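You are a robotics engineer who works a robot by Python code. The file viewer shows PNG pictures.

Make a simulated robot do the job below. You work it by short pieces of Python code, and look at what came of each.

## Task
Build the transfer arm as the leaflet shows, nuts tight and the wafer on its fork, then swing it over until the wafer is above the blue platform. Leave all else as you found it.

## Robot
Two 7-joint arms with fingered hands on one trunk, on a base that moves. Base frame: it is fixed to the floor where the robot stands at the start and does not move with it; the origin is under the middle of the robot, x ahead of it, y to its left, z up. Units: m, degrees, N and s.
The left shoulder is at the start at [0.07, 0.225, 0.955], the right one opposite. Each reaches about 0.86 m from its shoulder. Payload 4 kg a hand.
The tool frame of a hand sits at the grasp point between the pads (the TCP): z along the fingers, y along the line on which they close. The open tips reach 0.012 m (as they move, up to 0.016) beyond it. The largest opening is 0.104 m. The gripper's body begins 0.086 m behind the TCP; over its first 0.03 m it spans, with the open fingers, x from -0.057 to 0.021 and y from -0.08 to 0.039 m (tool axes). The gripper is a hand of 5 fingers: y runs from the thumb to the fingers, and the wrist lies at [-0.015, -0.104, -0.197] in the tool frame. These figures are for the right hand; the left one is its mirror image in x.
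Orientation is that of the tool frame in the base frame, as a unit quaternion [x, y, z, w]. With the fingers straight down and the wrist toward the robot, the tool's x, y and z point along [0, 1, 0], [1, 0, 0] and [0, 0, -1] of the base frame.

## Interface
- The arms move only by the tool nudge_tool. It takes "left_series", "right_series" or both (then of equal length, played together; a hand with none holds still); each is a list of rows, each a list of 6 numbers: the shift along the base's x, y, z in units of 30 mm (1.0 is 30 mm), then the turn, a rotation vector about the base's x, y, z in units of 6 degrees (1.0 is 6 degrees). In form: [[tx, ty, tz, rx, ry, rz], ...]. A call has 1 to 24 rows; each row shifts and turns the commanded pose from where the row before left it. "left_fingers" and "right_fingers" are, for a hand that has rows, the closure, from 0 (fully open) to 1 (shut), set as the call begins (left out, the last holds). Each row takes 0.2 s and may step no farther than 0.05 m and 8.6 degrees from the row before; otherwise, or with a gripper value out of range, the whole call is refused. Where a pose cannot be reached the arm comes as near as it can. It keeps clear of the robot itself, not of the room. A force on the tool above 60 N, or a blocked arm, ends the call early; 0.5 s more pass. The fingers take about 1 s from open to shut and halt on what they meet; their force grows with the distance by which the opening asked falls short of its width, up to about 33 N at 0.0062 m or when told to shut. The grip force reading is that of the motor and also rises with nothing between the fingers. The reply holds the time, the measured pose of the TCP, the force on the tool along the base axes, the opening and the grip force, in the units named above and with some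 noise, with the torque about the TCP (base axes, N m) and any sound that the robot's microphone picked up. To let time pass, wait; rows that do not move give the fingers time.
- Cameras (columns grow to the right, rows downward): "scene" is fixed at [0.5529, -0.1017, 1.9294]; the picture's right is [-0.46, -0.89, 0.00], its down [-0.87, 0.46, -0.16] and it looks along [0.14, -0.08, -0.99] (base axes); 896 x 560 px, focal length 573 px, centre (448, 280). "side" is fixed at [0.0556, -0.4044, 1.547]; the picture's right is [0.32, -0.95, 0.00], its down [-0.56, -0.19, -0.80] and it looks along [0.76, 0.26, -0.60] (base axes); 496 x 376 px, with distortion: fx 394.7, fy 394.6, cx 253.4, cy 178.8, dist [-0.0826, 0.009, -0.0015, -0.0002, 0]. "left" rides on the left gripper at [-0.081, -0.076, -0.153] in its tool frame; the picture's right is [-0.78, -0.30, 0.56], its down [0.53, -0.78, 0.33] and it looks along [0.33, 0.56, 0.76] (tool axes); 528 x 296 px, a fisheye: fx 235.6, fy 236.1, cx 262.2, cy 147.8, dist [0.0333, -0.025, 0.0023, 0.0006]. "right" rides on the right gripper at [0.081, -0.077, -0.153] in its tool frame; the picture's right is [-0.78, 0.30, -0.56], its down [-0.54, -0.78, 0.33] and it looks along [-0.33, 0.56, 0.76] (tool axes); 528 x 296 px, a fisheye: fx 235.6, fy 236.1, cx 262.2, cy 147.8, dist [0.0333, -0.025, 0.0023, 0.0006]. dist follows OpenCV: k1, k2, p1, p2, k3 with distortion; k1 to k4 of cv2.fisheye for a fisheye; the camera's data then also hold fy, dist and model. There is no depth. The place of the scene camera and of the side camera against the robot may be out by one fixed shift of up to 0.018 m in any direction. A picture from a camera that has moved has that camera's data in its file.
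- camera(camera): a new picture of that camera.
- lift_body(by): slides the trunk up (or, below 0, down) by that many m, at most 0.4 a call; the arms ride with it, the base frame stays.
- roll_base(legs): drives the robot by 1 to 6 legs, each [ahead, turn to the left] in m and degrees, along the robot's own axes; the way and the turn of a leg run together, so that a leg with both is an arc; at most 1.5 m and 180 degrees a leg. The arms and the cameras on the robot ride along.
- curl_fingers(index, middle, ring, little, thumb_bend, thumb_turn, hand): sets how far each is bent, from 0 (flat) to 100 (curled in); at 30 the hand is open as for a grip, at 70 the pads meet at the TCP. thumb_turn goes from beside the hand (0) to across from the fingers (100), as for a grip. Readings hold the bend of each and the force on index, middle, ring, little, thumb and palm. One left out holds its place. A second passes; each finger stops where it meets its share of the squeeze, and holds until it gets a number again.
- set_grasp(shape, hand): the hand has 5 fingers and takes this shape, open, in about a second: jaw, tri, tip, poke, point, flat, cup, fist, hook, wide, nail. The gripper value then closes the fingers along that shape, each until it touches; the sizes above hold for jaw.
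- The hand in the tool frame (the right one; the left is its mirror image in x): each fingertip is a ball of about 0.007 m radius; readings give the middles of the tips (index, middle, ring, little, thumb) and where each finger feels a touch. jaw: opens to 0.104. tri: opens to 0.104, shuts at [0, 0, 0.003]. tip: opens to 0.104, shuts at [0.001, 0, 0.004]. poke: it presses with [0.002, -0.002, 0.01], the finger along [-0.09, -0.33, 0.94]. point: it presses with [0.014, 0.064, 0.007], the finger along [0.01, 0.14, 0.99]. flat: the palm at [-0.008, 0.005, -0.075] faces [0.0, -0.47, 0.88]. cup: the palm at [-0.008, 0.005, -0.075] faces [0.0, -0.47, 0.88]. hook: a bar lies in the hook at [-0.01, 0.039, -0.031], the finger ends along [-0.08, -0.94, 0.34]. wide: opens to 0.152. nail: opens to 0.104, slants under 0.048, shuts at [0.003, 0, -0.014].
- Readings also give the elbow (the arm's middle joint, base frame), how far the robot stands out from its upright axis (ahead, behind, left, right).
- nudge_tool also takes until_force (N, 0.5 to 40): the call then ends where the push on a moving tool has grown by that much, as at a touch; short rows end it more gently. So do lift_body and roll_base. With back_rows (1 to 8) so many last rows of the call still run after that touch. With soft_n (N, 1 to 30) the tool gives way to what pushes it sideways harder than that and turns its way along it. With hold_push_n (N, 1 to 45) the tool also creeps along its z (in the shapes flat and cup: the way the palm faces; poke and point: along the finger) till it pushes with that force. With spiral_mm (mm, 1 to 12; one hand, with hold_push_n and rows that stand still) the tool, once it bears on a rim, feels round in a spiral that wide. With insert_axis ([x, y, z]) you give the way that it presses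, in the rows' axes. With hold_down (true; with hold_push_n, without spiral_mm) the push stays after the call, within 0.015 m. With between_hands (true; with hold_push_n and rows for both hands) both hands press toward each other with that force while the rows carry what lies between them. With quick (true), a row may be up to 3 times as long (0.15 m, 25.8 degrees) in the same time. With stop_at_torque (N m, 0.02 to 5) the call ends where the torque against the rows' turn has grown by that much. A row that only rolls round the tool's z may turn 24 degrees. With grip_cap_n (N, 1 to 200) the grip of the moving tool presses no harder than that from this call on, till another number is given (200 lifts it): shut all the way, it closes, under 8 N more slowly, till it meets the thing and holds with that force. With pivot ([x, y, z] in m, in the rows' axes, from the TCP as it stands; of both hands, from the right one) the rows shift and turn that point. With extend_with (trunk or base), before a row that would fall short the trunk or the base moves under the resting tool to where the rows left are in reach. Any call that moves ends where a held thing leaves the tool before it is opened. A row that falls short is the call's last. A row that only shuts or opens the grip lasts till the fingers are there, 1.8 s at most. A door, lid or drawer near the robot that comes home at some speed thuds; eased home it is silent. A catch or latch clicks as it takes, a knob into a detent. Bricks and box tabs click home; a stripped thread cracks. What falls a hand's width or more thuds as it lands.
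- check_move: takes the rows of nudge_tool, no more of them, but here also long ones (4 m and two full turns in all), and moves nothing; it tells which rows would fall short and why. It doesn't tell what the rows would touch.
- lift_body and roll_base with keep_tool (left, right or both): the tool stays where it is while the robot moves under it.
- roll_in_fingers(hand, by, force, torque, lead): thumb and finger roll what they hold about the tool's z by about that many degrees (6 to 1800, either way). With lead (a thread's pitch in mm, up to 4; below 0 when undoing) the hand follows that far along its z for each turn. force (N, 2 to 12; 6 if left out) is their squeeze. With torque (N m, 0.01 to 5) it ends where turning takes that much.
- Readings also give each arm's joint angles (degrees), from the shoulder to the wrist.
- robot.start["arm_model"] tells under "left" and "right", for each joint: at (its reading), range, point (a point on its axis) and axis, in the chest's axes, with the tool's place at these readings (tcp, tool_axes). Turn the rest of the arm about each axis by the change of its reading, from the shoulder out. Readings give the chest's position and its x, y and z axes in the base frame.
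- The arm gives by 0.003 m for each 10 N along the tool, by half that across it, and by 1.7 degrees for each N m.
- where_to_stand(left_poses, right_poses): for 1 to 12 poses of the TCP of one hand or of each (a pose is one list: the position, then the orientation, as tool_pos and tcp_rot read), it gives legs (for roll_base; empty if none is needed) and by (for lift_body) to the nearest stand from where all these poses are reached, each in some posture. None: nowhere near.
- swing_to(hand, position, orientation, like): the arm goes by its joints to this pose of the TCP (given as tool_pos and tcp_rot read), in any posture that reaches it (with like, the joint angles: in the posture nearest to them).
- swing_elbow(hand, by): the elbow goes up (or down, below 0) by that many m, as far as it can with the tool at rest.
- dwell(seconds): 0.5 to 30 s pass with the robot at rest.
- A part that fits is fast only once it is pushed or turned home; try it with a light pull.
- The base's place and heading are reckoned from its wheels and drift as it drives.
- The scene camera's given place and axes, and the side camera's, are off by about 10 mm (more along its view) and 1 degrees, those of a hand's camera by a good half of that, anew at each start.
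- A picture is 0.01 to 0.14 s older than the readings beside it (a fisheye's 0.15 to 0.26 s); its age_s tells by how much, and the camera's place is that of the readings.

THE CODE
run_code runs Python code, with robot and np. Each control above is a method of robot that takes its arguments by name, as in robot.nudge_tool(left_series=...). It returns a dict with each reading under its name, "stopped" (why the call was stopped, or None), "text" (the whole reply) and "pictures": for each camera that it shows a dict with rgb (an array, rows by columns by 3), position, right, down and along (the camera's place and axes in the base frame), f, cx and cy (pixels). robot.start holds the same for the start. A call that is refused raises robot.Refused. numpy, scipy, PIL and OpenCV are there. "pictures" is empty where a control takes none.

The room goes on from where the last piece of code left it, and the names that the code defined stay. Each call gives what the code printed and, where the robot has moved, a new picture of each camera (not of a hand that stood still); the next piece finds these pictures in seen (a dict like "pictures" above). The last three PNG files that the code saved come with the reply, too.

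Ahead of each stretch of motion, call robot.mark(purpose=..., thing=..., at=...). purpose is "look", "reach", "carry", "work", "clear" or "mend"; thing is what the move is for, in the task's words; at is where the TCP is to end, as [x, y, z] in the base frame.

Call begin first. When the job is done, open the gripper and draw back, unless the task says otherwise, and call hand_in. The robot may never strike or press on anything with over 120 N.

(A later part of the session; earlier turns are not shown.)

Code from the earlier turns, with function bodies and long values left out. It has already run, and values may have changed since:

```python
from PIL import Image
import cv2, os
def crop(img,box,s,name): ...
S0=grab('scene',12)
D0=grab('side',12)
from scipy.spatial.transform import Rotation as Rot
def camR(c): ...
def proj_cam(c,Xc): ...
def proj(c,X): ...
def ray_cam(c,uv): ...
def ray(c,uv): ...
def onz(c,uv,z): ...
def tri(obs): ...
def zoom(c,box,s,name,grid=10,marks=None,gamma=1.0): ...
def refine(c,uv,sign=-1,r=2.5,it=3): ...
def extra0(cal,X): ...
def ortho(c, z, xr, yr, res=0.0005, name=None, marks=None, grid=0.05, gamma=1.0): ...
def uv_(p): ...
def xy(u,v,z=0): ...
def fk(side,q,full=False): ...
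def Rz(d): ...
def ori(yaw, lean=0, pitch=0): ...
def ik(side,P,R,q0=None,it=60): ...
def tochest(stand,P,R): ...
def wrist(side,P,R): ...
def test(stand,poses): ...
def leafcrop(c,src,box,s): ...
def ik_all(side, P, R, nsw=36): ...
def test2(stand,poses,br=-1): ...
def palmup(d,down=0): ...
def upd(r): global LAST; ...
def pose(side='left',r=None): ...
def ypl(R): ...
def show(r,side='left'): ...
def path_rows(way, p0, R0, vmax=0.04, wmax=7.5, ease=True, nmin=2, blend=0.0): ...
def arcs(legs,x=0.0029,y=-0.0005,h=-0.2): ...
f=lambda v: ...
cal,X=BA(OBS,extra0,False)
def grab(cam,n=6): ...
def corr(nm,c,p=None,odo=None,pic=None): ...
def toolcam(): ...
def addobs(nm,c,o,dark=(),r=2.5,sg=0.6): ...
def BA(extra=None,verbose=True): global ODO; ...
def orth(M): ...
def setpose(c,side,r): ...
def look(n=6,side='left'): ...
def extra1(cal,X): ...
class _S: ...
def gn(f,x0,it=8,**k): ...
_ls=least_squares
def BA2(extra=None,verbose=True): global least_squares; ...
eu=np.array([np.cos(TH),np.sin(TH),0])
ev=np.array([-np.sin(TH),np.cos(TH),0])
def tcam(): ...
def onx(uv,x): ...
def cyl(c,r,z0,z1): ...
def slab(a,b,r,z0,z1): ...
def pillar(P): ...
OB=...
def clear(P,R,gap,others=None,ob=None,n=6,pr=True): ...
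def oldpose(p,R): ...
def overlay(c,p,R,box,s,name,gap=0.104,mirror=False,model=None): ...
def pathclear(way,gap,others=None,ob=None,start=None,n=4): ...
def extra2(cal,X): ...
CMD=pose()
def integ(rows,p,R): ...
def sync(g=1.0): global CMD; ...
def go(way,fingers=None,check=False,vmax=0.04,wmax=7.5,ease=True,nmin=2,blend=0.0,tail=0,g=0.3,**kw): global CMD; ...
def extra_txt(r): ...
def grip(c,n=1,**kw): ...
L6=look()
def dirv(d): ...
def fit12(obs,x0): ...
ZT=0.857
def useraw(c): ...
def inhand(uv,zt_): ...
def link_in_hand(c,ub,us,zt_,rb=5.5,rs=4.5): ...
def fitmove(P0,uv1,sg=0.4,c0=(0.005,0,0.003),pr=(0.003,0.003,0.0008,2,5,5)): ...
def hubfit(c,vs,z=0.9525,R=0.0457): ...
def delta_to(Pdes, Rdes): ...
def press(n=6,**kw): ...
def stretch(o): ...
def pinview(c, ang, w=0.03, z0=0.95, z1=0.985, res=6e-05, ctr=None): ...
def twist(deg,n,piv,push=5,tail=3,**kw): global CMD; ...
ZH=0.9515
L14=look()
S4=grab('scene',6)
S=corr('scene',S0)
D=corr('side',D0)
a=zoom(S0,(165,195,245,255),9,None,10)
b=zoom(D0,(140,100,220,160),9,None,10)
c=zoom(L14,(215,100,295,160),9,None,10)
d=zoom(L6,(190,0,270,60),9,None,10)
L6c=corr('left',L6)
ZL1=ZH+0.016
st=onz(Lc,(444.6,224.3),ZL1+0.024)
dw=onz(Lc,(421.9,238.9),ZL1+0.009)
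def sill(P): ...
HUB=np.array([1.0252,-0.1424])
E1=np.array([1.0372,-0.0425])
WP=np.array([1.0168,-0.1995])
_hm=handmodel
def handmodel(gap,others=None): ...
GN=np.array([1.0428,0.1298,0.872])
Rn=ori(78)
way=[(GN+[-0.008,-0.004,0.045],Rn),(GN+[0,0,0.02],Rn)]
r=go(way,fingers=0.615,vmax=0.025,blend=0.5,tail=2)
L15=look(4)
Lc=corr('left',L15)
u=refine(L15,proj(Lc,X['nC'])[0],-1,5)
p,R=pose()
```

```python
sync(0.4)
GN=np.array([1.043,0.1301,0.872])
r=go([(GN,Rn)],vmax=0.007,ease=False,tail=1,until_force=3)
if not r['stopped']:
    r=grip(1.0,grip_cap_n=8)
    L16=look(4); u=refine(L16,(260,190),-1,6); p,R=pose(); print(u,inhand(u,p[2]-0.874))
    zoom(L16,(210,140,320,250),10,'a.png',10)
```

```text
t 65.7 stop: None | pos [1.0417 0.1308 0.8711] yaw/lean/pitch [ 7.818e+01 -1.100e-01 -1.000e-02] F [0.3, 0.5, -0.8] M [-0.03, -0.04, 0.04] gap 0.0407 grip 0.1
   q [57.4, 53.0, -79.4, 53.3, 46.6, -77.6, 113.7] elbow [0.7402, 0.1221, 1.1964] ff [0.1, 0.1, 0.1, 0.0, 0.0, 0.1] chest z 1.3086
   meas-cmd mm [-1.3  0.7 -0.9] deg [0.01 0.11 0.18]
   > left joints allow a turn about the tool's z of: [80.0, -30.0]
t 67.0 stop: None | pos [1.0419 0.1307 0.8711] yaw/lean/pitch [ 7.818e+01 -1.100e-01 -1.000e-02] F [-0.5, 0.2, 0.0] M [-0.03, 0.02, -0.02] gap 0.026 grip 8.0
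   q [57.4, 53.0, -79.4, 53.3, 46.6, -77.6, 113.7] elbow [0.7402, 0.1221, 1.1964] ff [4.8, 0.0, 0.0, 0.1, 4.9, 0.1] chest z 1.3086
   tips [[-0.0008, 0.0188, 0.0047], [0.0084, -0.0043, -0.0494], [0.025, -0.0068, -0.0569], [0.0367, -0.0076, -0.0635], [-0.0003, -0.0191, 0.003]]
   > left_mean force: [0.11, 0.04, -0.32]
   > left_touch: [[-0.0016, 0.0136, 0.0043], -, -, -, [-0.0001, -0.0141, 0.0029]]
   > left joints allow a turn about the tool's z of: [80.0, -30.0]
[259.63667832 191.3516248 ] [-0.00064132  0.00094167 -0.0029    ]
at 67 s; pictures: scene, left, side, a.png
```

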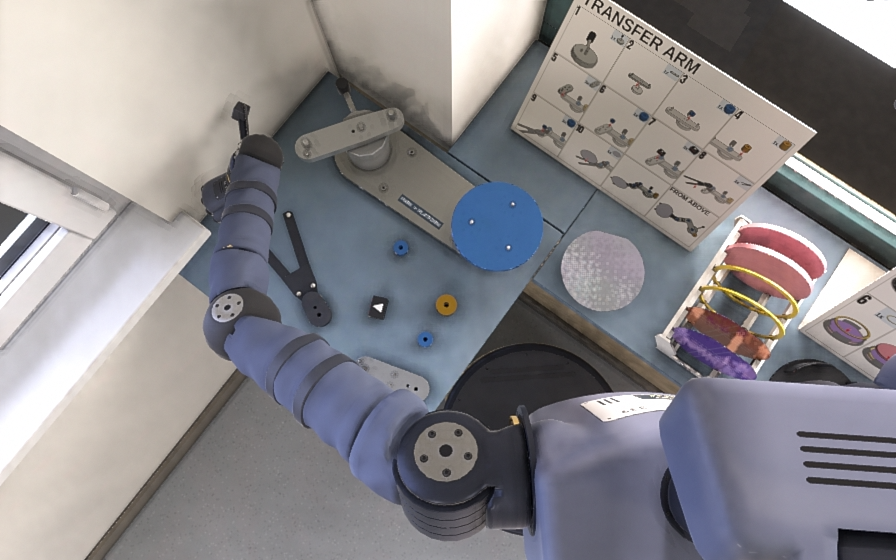

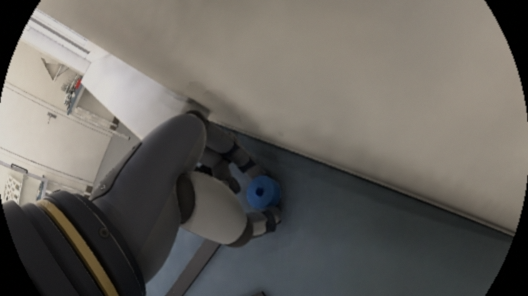

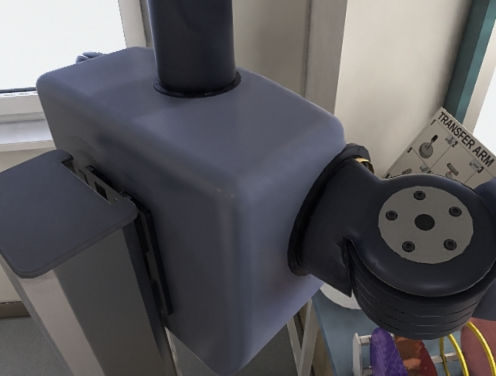

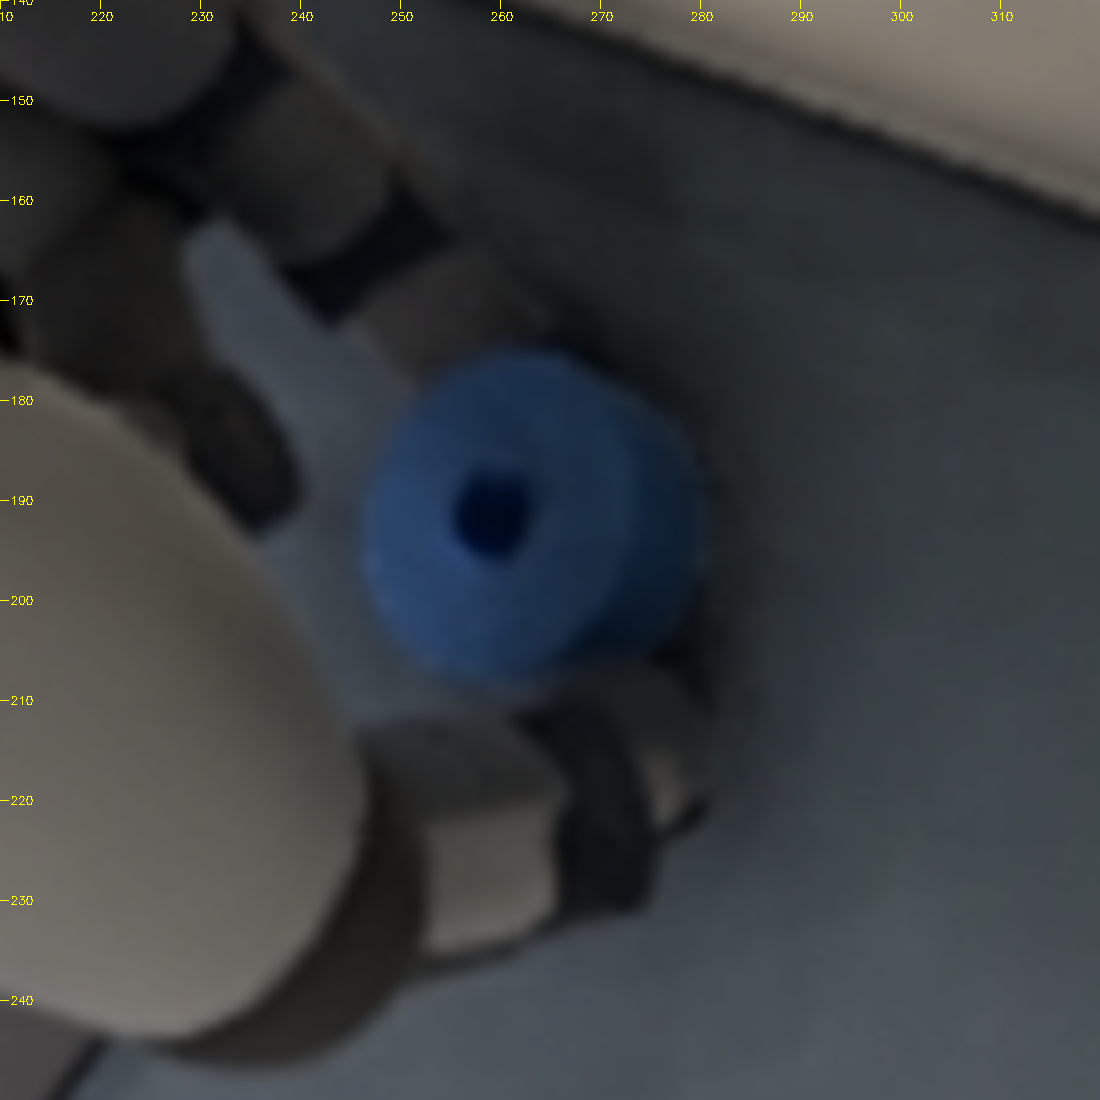

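```python
NB=np.array([-0.0005,0.0003,0.0141])  # nut's bottom centre in the tool
Rh=ori(-8); Ph=np.array([*HUB,0.988])-Rh@NB
way=[(CMD[0]+[-0.006,-0.004,0.03],Rn),((1.0,0.06,0.99),ori(55)),((1.0,-0.07,1.035),ori(15)),(Ph+[0,0,0.012],Rh),(Ph,Rh)]
pathclear(way,0.03,'tip')
robot.mark(purpose="carry",thing="blue nut",at=[Ph[0],Ph[1],0.987])
r=go(way,blend=0.8,vmax=0.035,tail=2)
L17=look(); Lc=corr('left',L17); u=refine(L17,(260,190),-1,6); print(u)
zoom(L17,(190,110,400,270),7,'a.png',10,marks=proj(Lc,[[*HUB,ZL1],[*HUB,0.9765],[*(HUB+0.016*dirv(83)[:2]),ZL1],[*WP,ZL1+0.022],X['s2'],X['s1']]),gamma=0.8);
```

```text
[(9.5, 'wall', 'idxPIP', [1.04, 0.129, 0.881]), (12.8, 'table', 'idxtip', [1.04, 0.129, 0.881]), (18.5, 'hstud', 'thtip', [1.025, -0.142, 1.002]), (23.6, 'L1', 'idxtip', [1.025, -0.142, 1.002])]
t 70.7 stop: None | pos [ 1.0241 -0.1433  1.0023] yaw/lean/pitch [-7.87  0.24  0.1 ] F [-0.5, -0.6, 1.2] M [0.0, 0.01, 0.03] gap 0.0259 grip 7.9
   q [70.9, 57.4, -82.2, 92.5, 47.1, -60.7, 61.7] elbow [0.7451, 0.1379, 1.2454] ff [6.2, 0.0, 0.1, 0.1, 6.3, 0.0] chest z 1.3069
   meas-cmd mm [-0.9 -1.4  0.2] deg [-0.25 -0.06  0.13]
   > left_mean force: [0.43, -0.34, -0.15]
   > left_touch: [[-0.0009, 0.0141, 0.0034], -, -, -, [0.0002, -0.0138, 0.0036]]
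   > left joints allow a turn about the tool's z of: [120.0, -130.0]
[259.67225437 191.4533586 ]
at 71 s; pictures: scene, left, side, a.png
```

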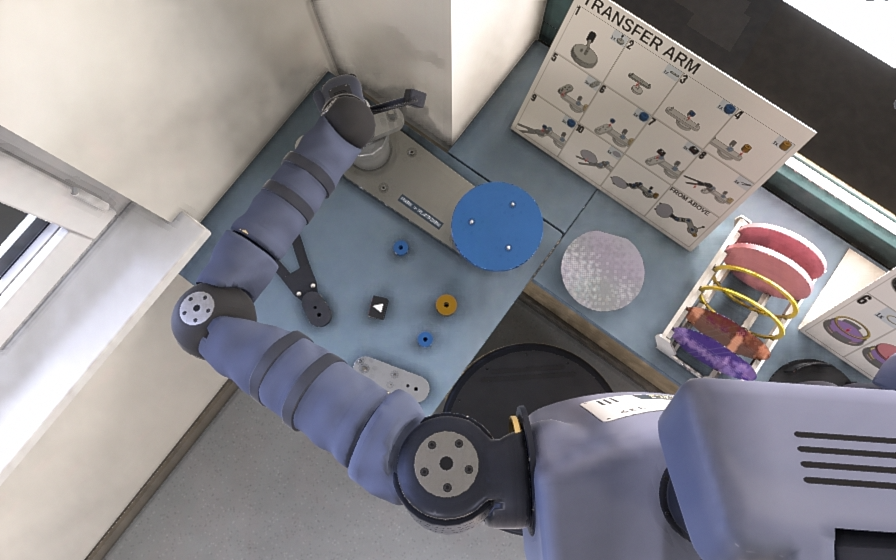

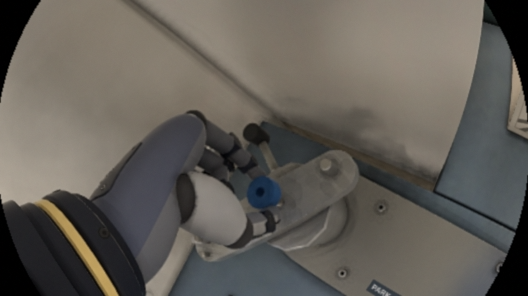

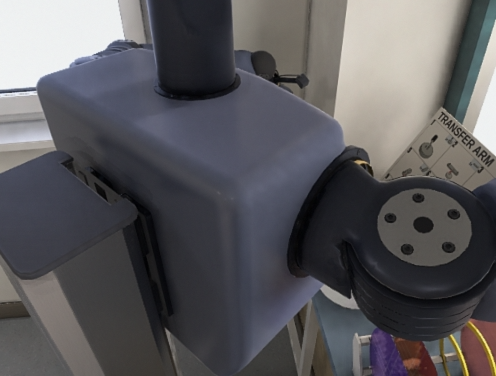

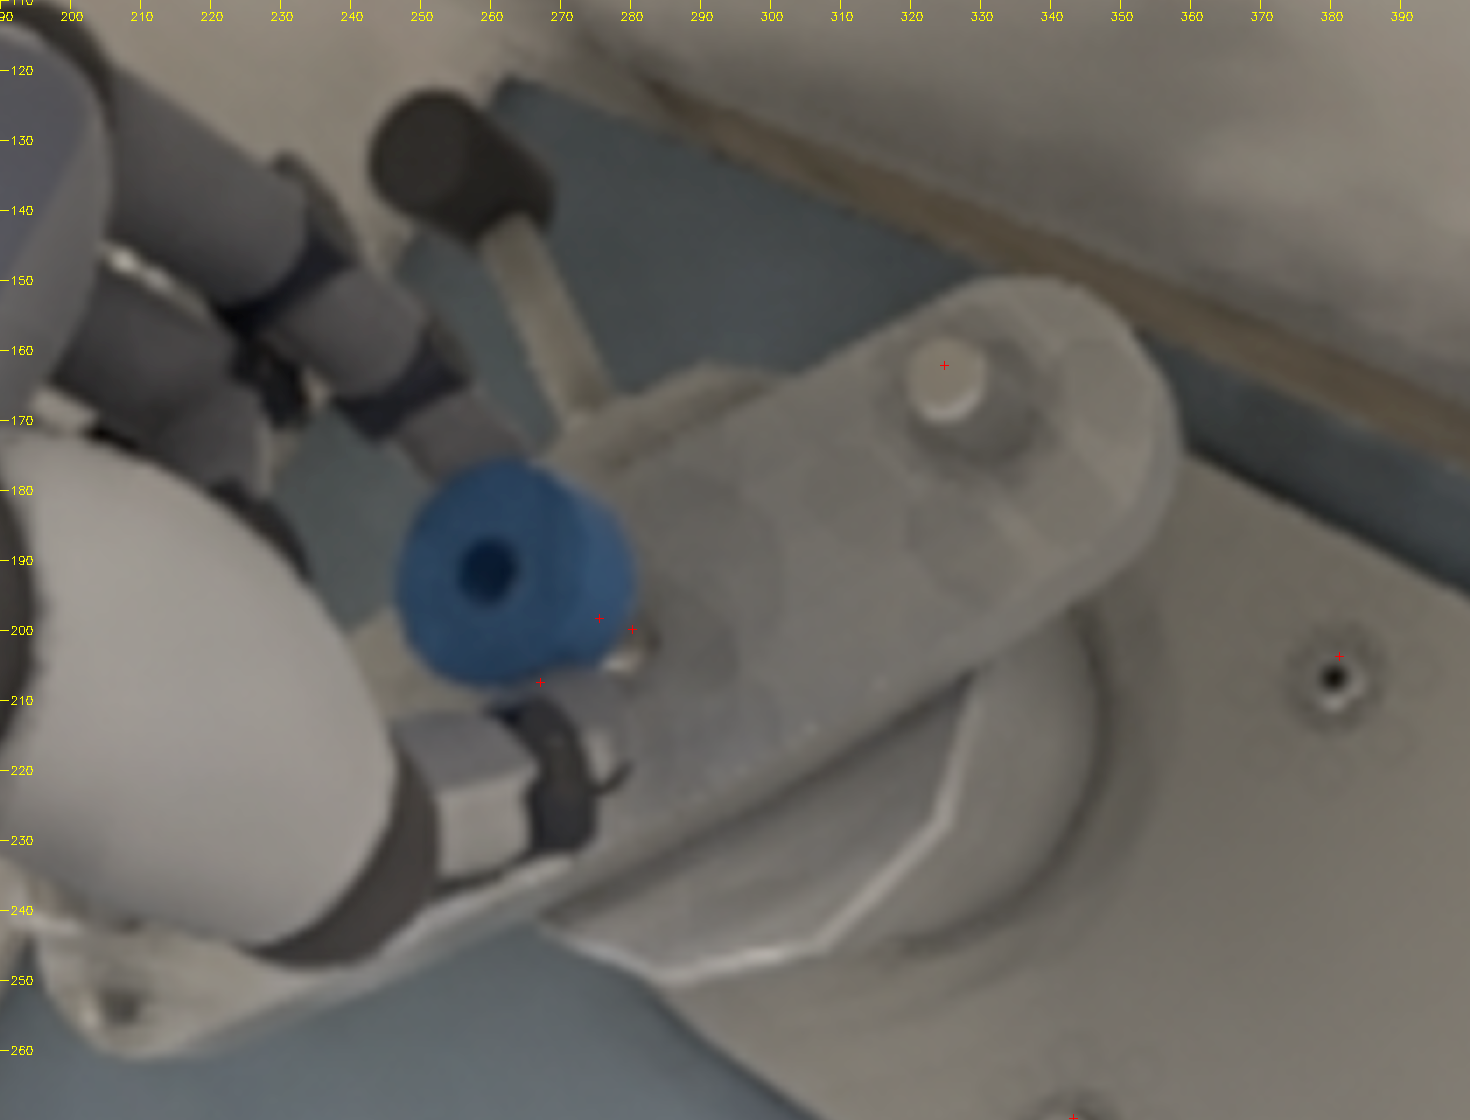

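```python
st=onz(Lc,(280,201.8),ZL1); hv=hubfit(Lc,[(286,249.5),(307,245),(324.8,227.5)],0.9515); print(st)
p,R=pose(); nb=p+R@NB; d=(st[:2]+hv[:2])/2-nb[:2]; print('shift',d)
Pc=CMD[0]+[d[0],d[1],-0.006]
r=go([(Pc,CMD[1]),(Pc-[0,0,0.016],CMD[1])],vmax=0.003,ease=False,until_force=2.5,g=0)
p,R=pose(); print('nut bottom',p+R@NB)
L18=look(); print(refine(L18,(260,190),-1,6)); zoom(L18,(210,140,320,250),10,'a.png',10,gamma=0.8);
```

```text
hub [ 1.0233 -0.1417 85.9022] [ 0.1  0.7 -0.1 -0.4 -0.  -0.3]
[ 1.02368657 -0.14118087  0.9675    ]
shift [-0.00083092  0.00245852]
t 72.8 stop: stopped in row 8 (left hand): the force on the tool changed by as much as was asked; the commanded pose now lies on the row's line, as far along as the tool got | pos [ 1.0238 -0.1413  0.9867] yaw/lean/pitch [-7.87  0.24  0.1 ] F [0.3, 0.1, 0.6] M [-0.02, 0.0, -0.02] gap 0.0257 grip 8.2
   q [69.0, 57.3, -82.3, 91.8, 45.6, -59.0, 62.4] elbow [0.7473, 0.1378, 1.2403] ff [6.9, 0.0, 0.0, 0.0, 6.3, 0.1] chest z 1.3069
   meas-cmd mm [-0.1 -1.5  6.5] deg [-0.17 -0.04  0.09]
   > left_touch: [[-0.0002, 0.0133, 0.0035], -, -, -, [-0.0008, -0.0144, 0.0028]]
   > left joints allow a turn about the tool's z of: [120.0, -130.0]
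nut bottom [ 1.02404454 -0.14189739  0.97260272]
[259.20582577 191.79335009]
at 73 s; pictures: scene, left, side, a.png
```

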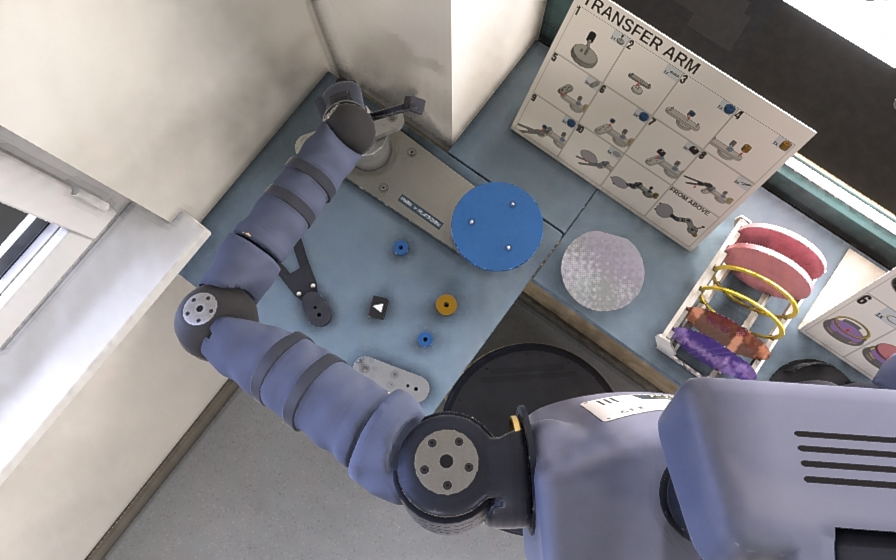

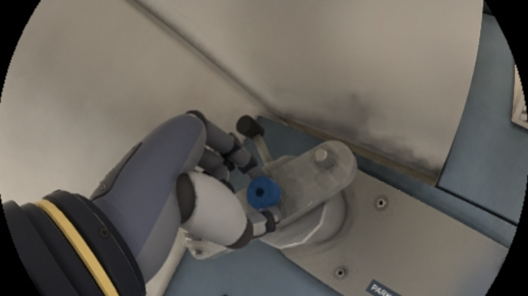

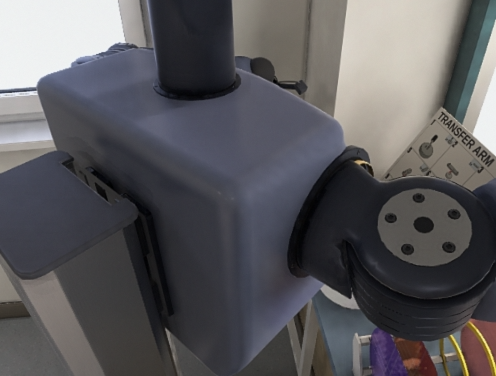

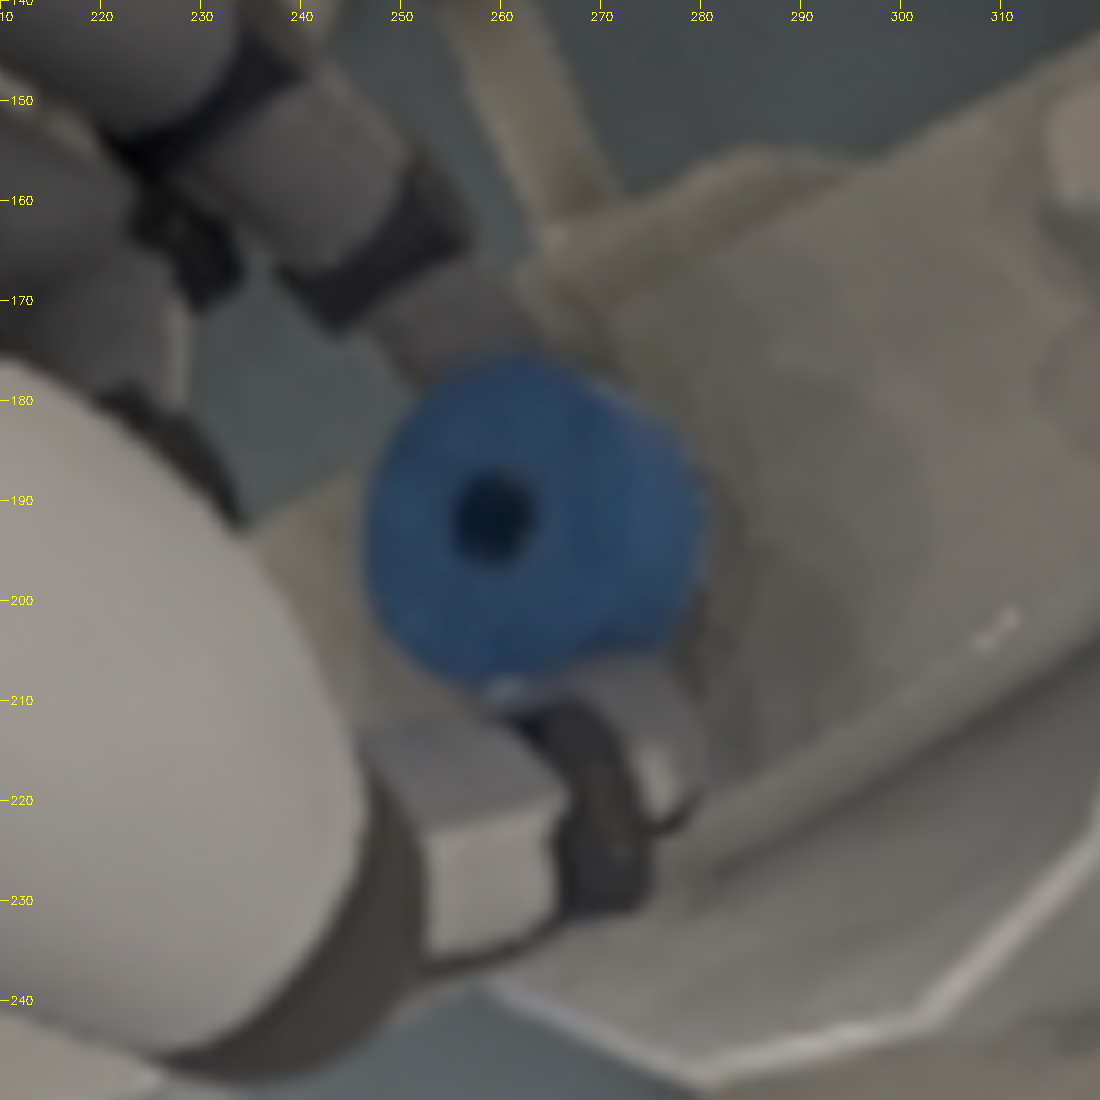

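```python
def roll(**kw):
    r=upd(robot.roll_in_fingers(hand='left',**kw)); sync(1.0); show(r); print('   tips',r['left_fingertips'][0],r['left_fingertips'][4]); extra_txt(r); return r
def nutz(c,ctr,guess=(260,191)):
    u=refine(c,guess,-1,6); cc=corr('left',c); d=ray(cc,u); o=cc['position']
    t=((np.array(ctr[:2])-o[:2])@d[:2])/(d[:2]@d[:2]); P=o+t*d; print('nut px',np.round(u,2),'top',np.round(P,4)); return P
p,R=pose(); NC=onz(corr('left',L18),(259.2,191.8),p[2]+0.0029); print(NC)
robot.mark(purpose="work",thing="blue nut",at=[p[0],p[1],p[2]-0.005])
r=roll(by=360,lead=1.5,force=6)
L19=look(); nutz(L19,NC); zoom(L19,(190,100,400,270),6,'a.png',10,gamma=0.8);
```

```text
[ 1.0245676  -0.14151571  0.9896    ]
t 95.2 stop: None | pos [ 1.0261 -0.1392  0.9835] yaw/lean/pitch [-7.87  0.32  0.02] F [0.6, 0.9, 0.0] M [-0.01, 0.01, -0.03] gap 0.0354 grip 0.1
   q [68.9, 57.3, -82.4, 91.6, 45.6, -58.8, 62.3] elbow [0.7473, 0.1396, 1.2402] ff [0.0, 0.0, 0.0, 0.0, 0.0, 0.1] chest z 1.3069
   tips [-0.0008, 0.023, 0.0032] [0.0002, -0.0245, 0.0022]
   > fingers rolled: 360.0
   > strokes: 11
nut px [260.83 191.43] top [ 1.0249 -0.1419  0.9887]
at 95 s; pictures: scene, left, side, a.png
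```

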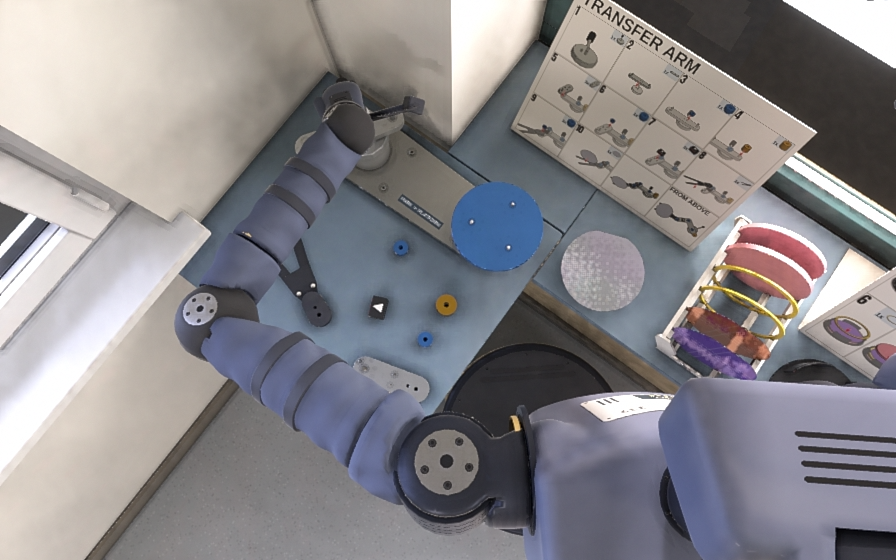

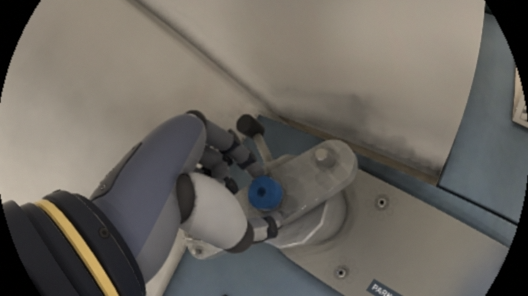

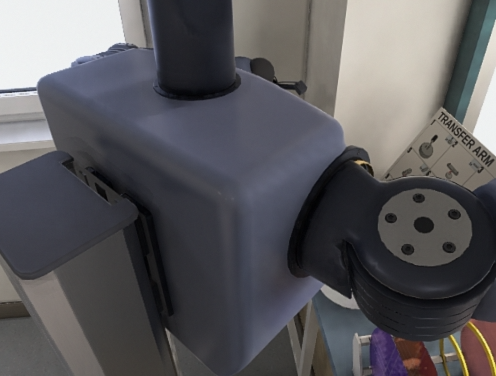

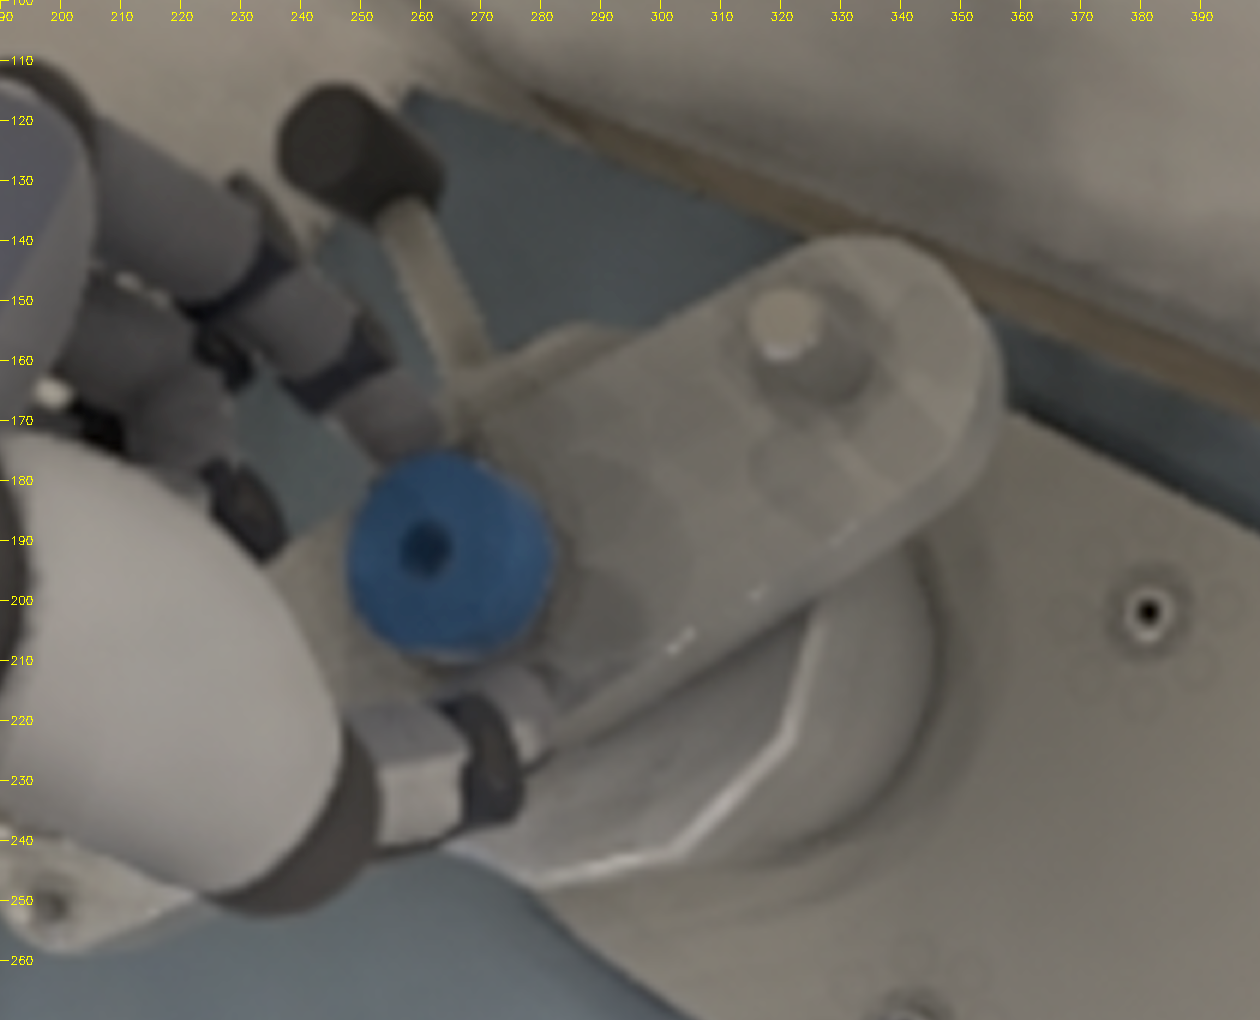

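```python
def track(c0,c1,uv,h=9,guess=(0,0)):
    g0=c0['f32'].mean(2).astype(np.float32); g1=c1['f32'].mean(2).astype(np.float32)
    t=cv2.getRectSubPix(g0,(2*h+1,2*h+1),(float(uv[0]),float(uv[1]))); s=6
    w=cv2.getRectSubPix(g1,(2*(h+s)+1,2*(h+s)+1),(float(uv[0]+guess[0]),float(uv[1]+guess[1])))
    k=6; m=cv2.matchTemplate(cv2.resize(w,None,fx=k,fy=k,interpolation=cv2.INTER_CUBIC),cv2.resize(t,None,fx=k,fy=k,interpolation=cv2.INTER_CUBIC),cv2.TM_CCOEFF_NORMED)
    _,mx,_,loc=cv2.minMaxLoc(m); return np.array(uv)+guess+np.array(loc)/k-s,mx
def relcam(c0,c1,feats):
    # c1's camera, shifted so that fixed features (pixel in c0, height) line up
    a=corr('left',c0); b=corr('left',c1); P=np.array([onz(a,f[:2],f[2]) for f in feats])
    g=proj(b,P)-np.array([f[:2] for f in feats]); tr=[track(c0,c1,f[:2],guess=np.round(gg)) for f,gg in zip(feats,g)]
    U=np.array([t[0] for t in tr])
    def mk(x):
        q=dict(b); q['position']=b['position']+x[:3]; q['right'],q['down'],q['along']=(Rot.from_rotvec(x[3:]).as_matrix()@camR(b)).T; return q
    s=_ls(lambda x:np.r_[(proj(mk(x),P)-U).ravel()/0.25,x[:3]/0.002,x[3:]/0.003],np.zeros(6),x_scale=1e-3,loss='soft_l1')
    print('cam shift',np.round(s.x[:3]*1000,1),np.round(np.degrees(s.x[3:]),2),'res',np.round(np.linalg.norm(proj(mk(s.x),P)-U,axis=1),1),np.round([t[1] for t in tr],2)); return mk(s.x)
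def nutz(c,cc,ctr,guess=(260,191)):
    u=refine(c,guess,-1,6); d=ray(cc,u); o=cc['position']
    t=((np.array(ctr[:2])-o[:2])@d[:2])/(d[:2]@d[:2]); P=o+t*d; print('nut px',np.round(u,2),'top',np.round(P,4)); return P
F18=[(381,203,0.874),(340,272.5,0.874),(320.5,154.5,ZL1+0.022),(246,125,0.962),(302,242,0.9515),(280,247,0.9515),(198,251,ZL1+0.004),(352,160,ZL1-0.004)]
nutz(L18,corr('left',L18),NC); nutz(L19,relcam(L18,L19,F18),NC);
```

```text
nut px [259.21 191.79] top [ 1.0246 -0.1415  0.9896]
cam shift [-2.1 -2.1  1.7] [ 0.27 -0.06  0.06] res [0.1 0.1 0.4 0.2 0.1 0.3 0.2 0.5] [0.95 0.91 0.94 0.99 0.98 0.97 0.96 0.99]
nut px [260.83 191.43] top [ 1.0247 -0.1417  0.9875]
at 95 s; pictures: none, as the robot has not moved
```

```python
r=roll(by=540,lead=2.0,force=8,torque=0.15)
L20=look(); nutz(L20,relcam(L18,L20,F18),NC); zoom(L20,(190,100,400,270),6,'a.png',10,gamma=0.8);
```

```text
t 127.8 stop: None | pos [ 1.0249 -0.1401  0.981 ] yaw/lean/pitch [-7.87  0.32  0.02] F [-0.9, -0.2, -0.7] M [-0.01, -0.01, 0.0] gap 0.0322 grip 0.0
   q [68.5, 57.1, -82.4, 91.3, 45.3, -58.5, 62.5] elbow [0.7472, 0.1345, 1.2366] ff [0.0, 0.0, 0.0, 0.1, 0.0, 0.1] chest z 1.3069
   tips [-0.0005, 0.0228, 0.0032] [-0.0001, -0.0239, 0.0042]
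   > left_mean force: [0.06, 0.46, 0.16]
   > fingers rolled: 539.0
   > strokes: 15
cam shift [-0.6 -1.3  1.1] [0.26 0.01 0.1 ] res [0.1 0.2 0.7 0.1 0.3 0.4 0.3 0.2] [0.91 0.9  0.94 0.99 0.98 0.98 0.97 0.99]
nut px [260.61 191.49] top [ 1.0247 -0.1417  0.9846]
at 128 s; pictures: scene, left, side, a.png
```

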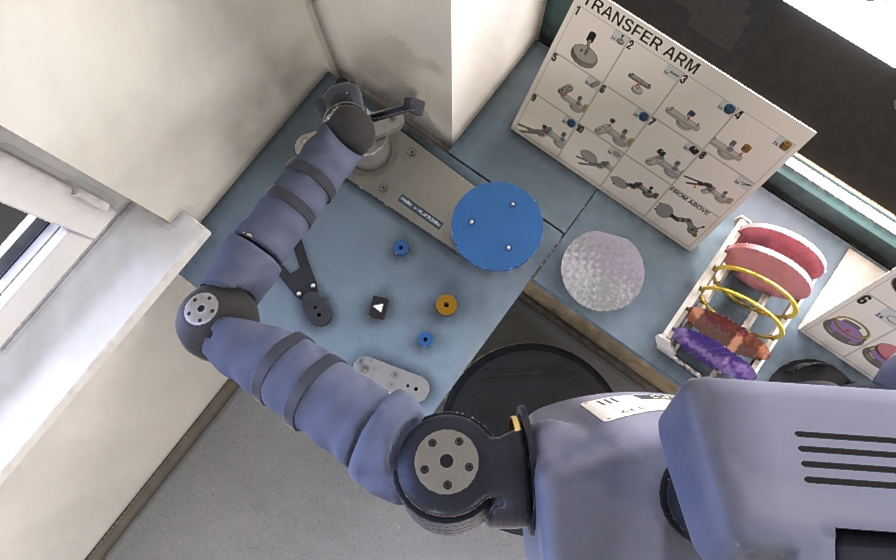

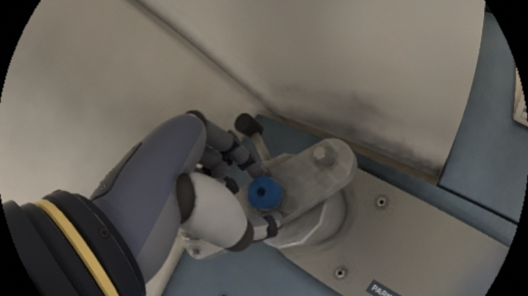

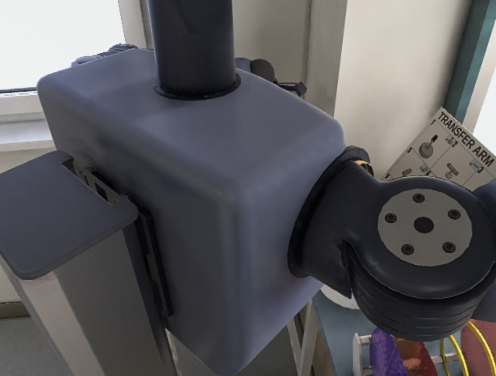

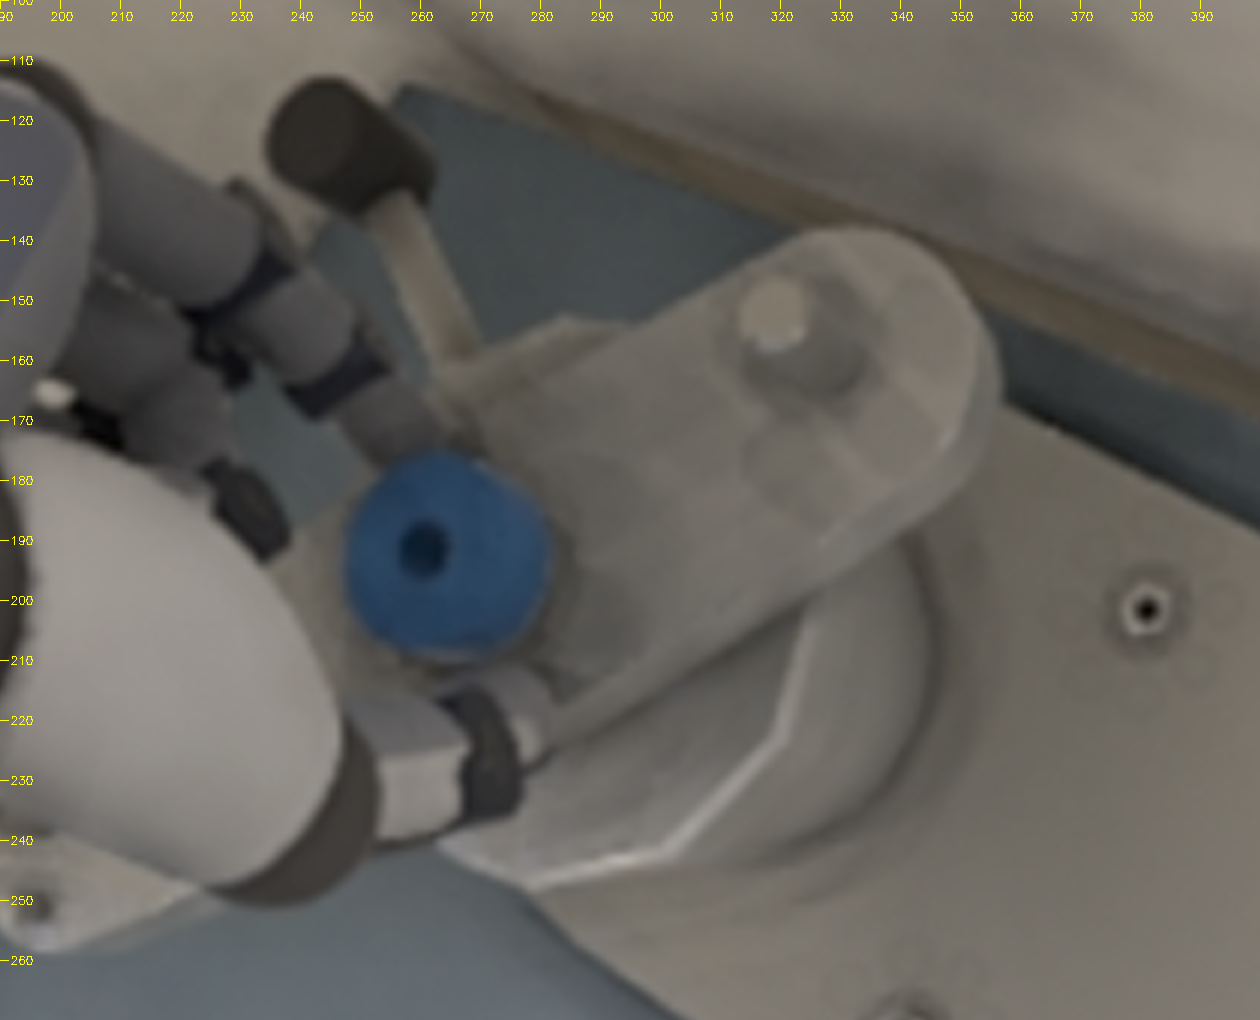

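```python
r=roll(by=270,lead=2.0,force=10,torque=0.2)
L21=look(); nutz(L21,relcam(L18,L21,F18),NC); zoom(L21,(190,100,400,270),6,'a.png',10,gamma=0.8);
```

```text
t 160.1 stop: the twist at the wrist rose to the torque asked for | pos [ 1.0254 -0.1399  0.979 ] yaw/lean/pitch [-25.42  -0.    -0.  ] F [0.0, -0.1, -0.4] M [0.05, 0.02, -0.01] gap 0.0406 grip 0.0
   q [68.1, 59.3, -82.0, 88.3, 56.9, -47.3, 38.1] elbow [0.7386, 0.1481, 1.2385] ff [0.1, 0.0, 0.0, 0.1, 0.0, 0.1] chest z 1.3069
   tips [0.0, 0.0272, 0.004] [0.0006, -0.0277, 0.0028]
   > left_mean force: [-0.23, -0.48, 0.28]
   > fingers rolled: 253.0
   > strokes: 9
   > stopped: the twist at the wrist rose to the torque asked for
cam shift [ 0.6 -3.1  0.4] [0.17 0.1  0.44] res [0.7 1.2 0.1 3.5 6.  4.2 0.2 3.8] [0.87 0.87 0.85 0.48 0.77 0.77 0.84 0.97]
nut px [259.21 191.74] top [ 1.025  -0.1427  0.9838]
at 160 s; pictures: scene, left, side, a.png
```

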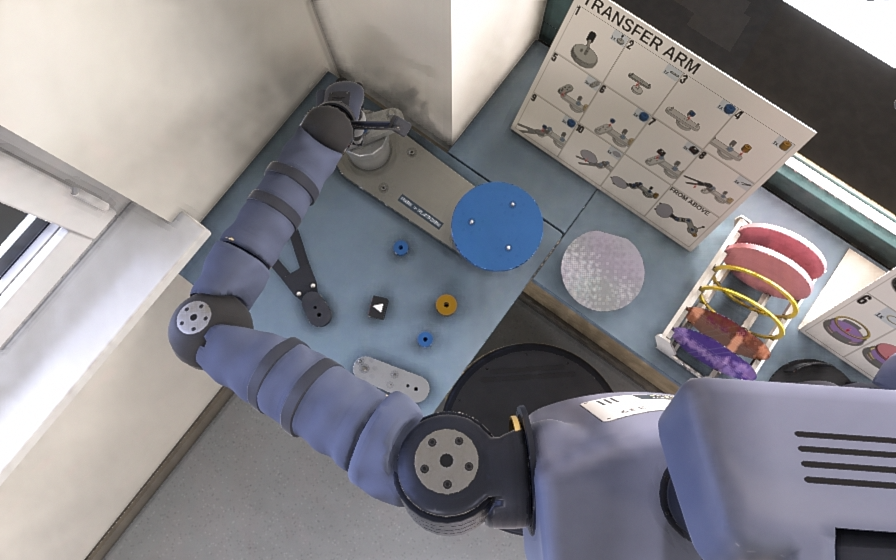

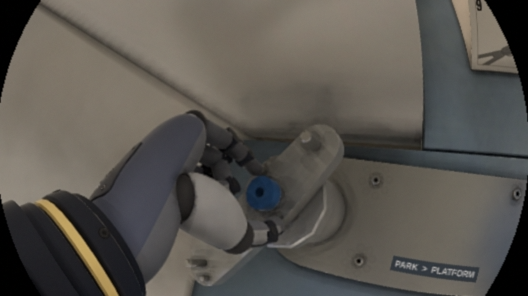

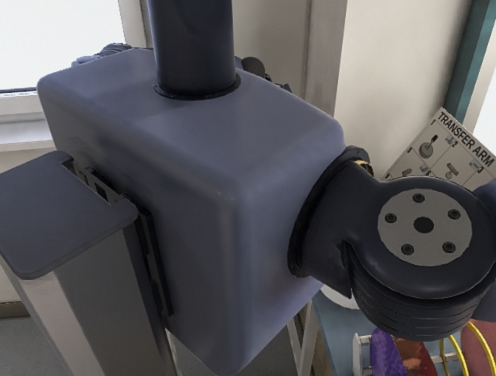

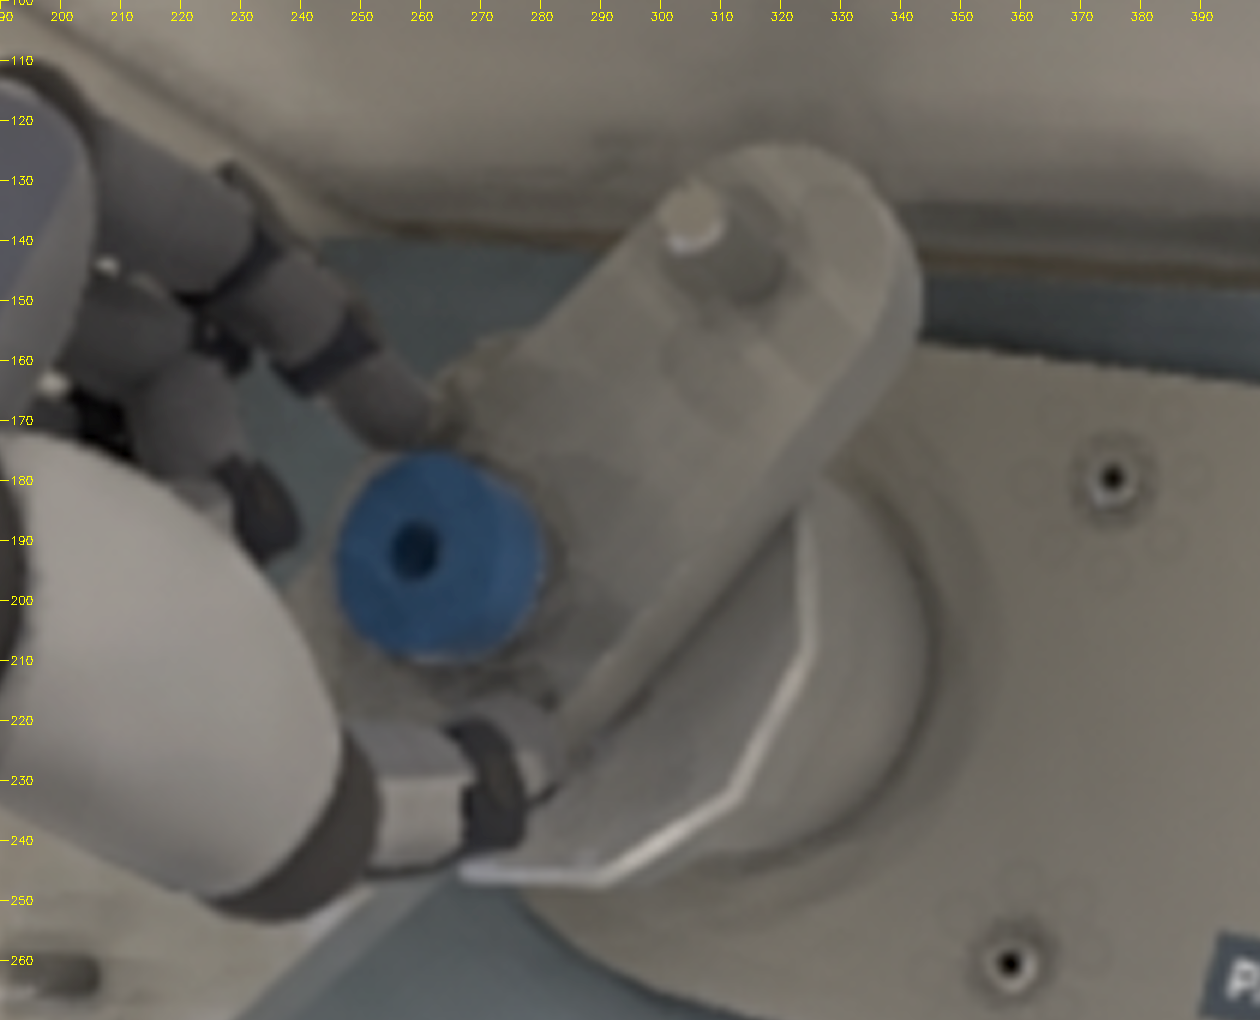

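```python
Lc=corr('left',L21); hubfit(Lc,[(290.5,247),(312.5,232.5),(325,208)],0.9515)
r=roll(by=45,force=12,torque=0.35)
L22=look(); zoom(L22,(170,100,400,290),6,'a.png',10,gamma=0.8);
```

```text
hub [ 1.0244 -0.1408 86.7055] [ 0.1  0.1 -0.2  0.3  0.1 -0.4]
t 178.7 stop: the twist at the wrist rose to the torque asked for | pos [ 1.028  -0.1377  0.979 ] yaw/lean/pitch [-23.41  -0.1    0.06] F [-0.3, 0.1, -0.6] M [-0.01, 0.0, -0.01] gap 0.0563 grip 0.1
   q [67.1, 59.4, -80.6, 88.5, 55.2, -48.4, 40.3] elbow [0.74, 0.1491, 1.236] ff [0.0, 0.1, 0.1, 0.0, 0.0, 0.1] chest z 1.3069
   tips [-0.0008, 0.0348, 0.004] [-0.0001, -0.0361, 0.0031]
   > fingers rolled: 12.0
   > strokes: 2
   > stopped: the twist at the wrist rose to the torque asked for
at 179 s; pictures: scene, left, side, a.png
```

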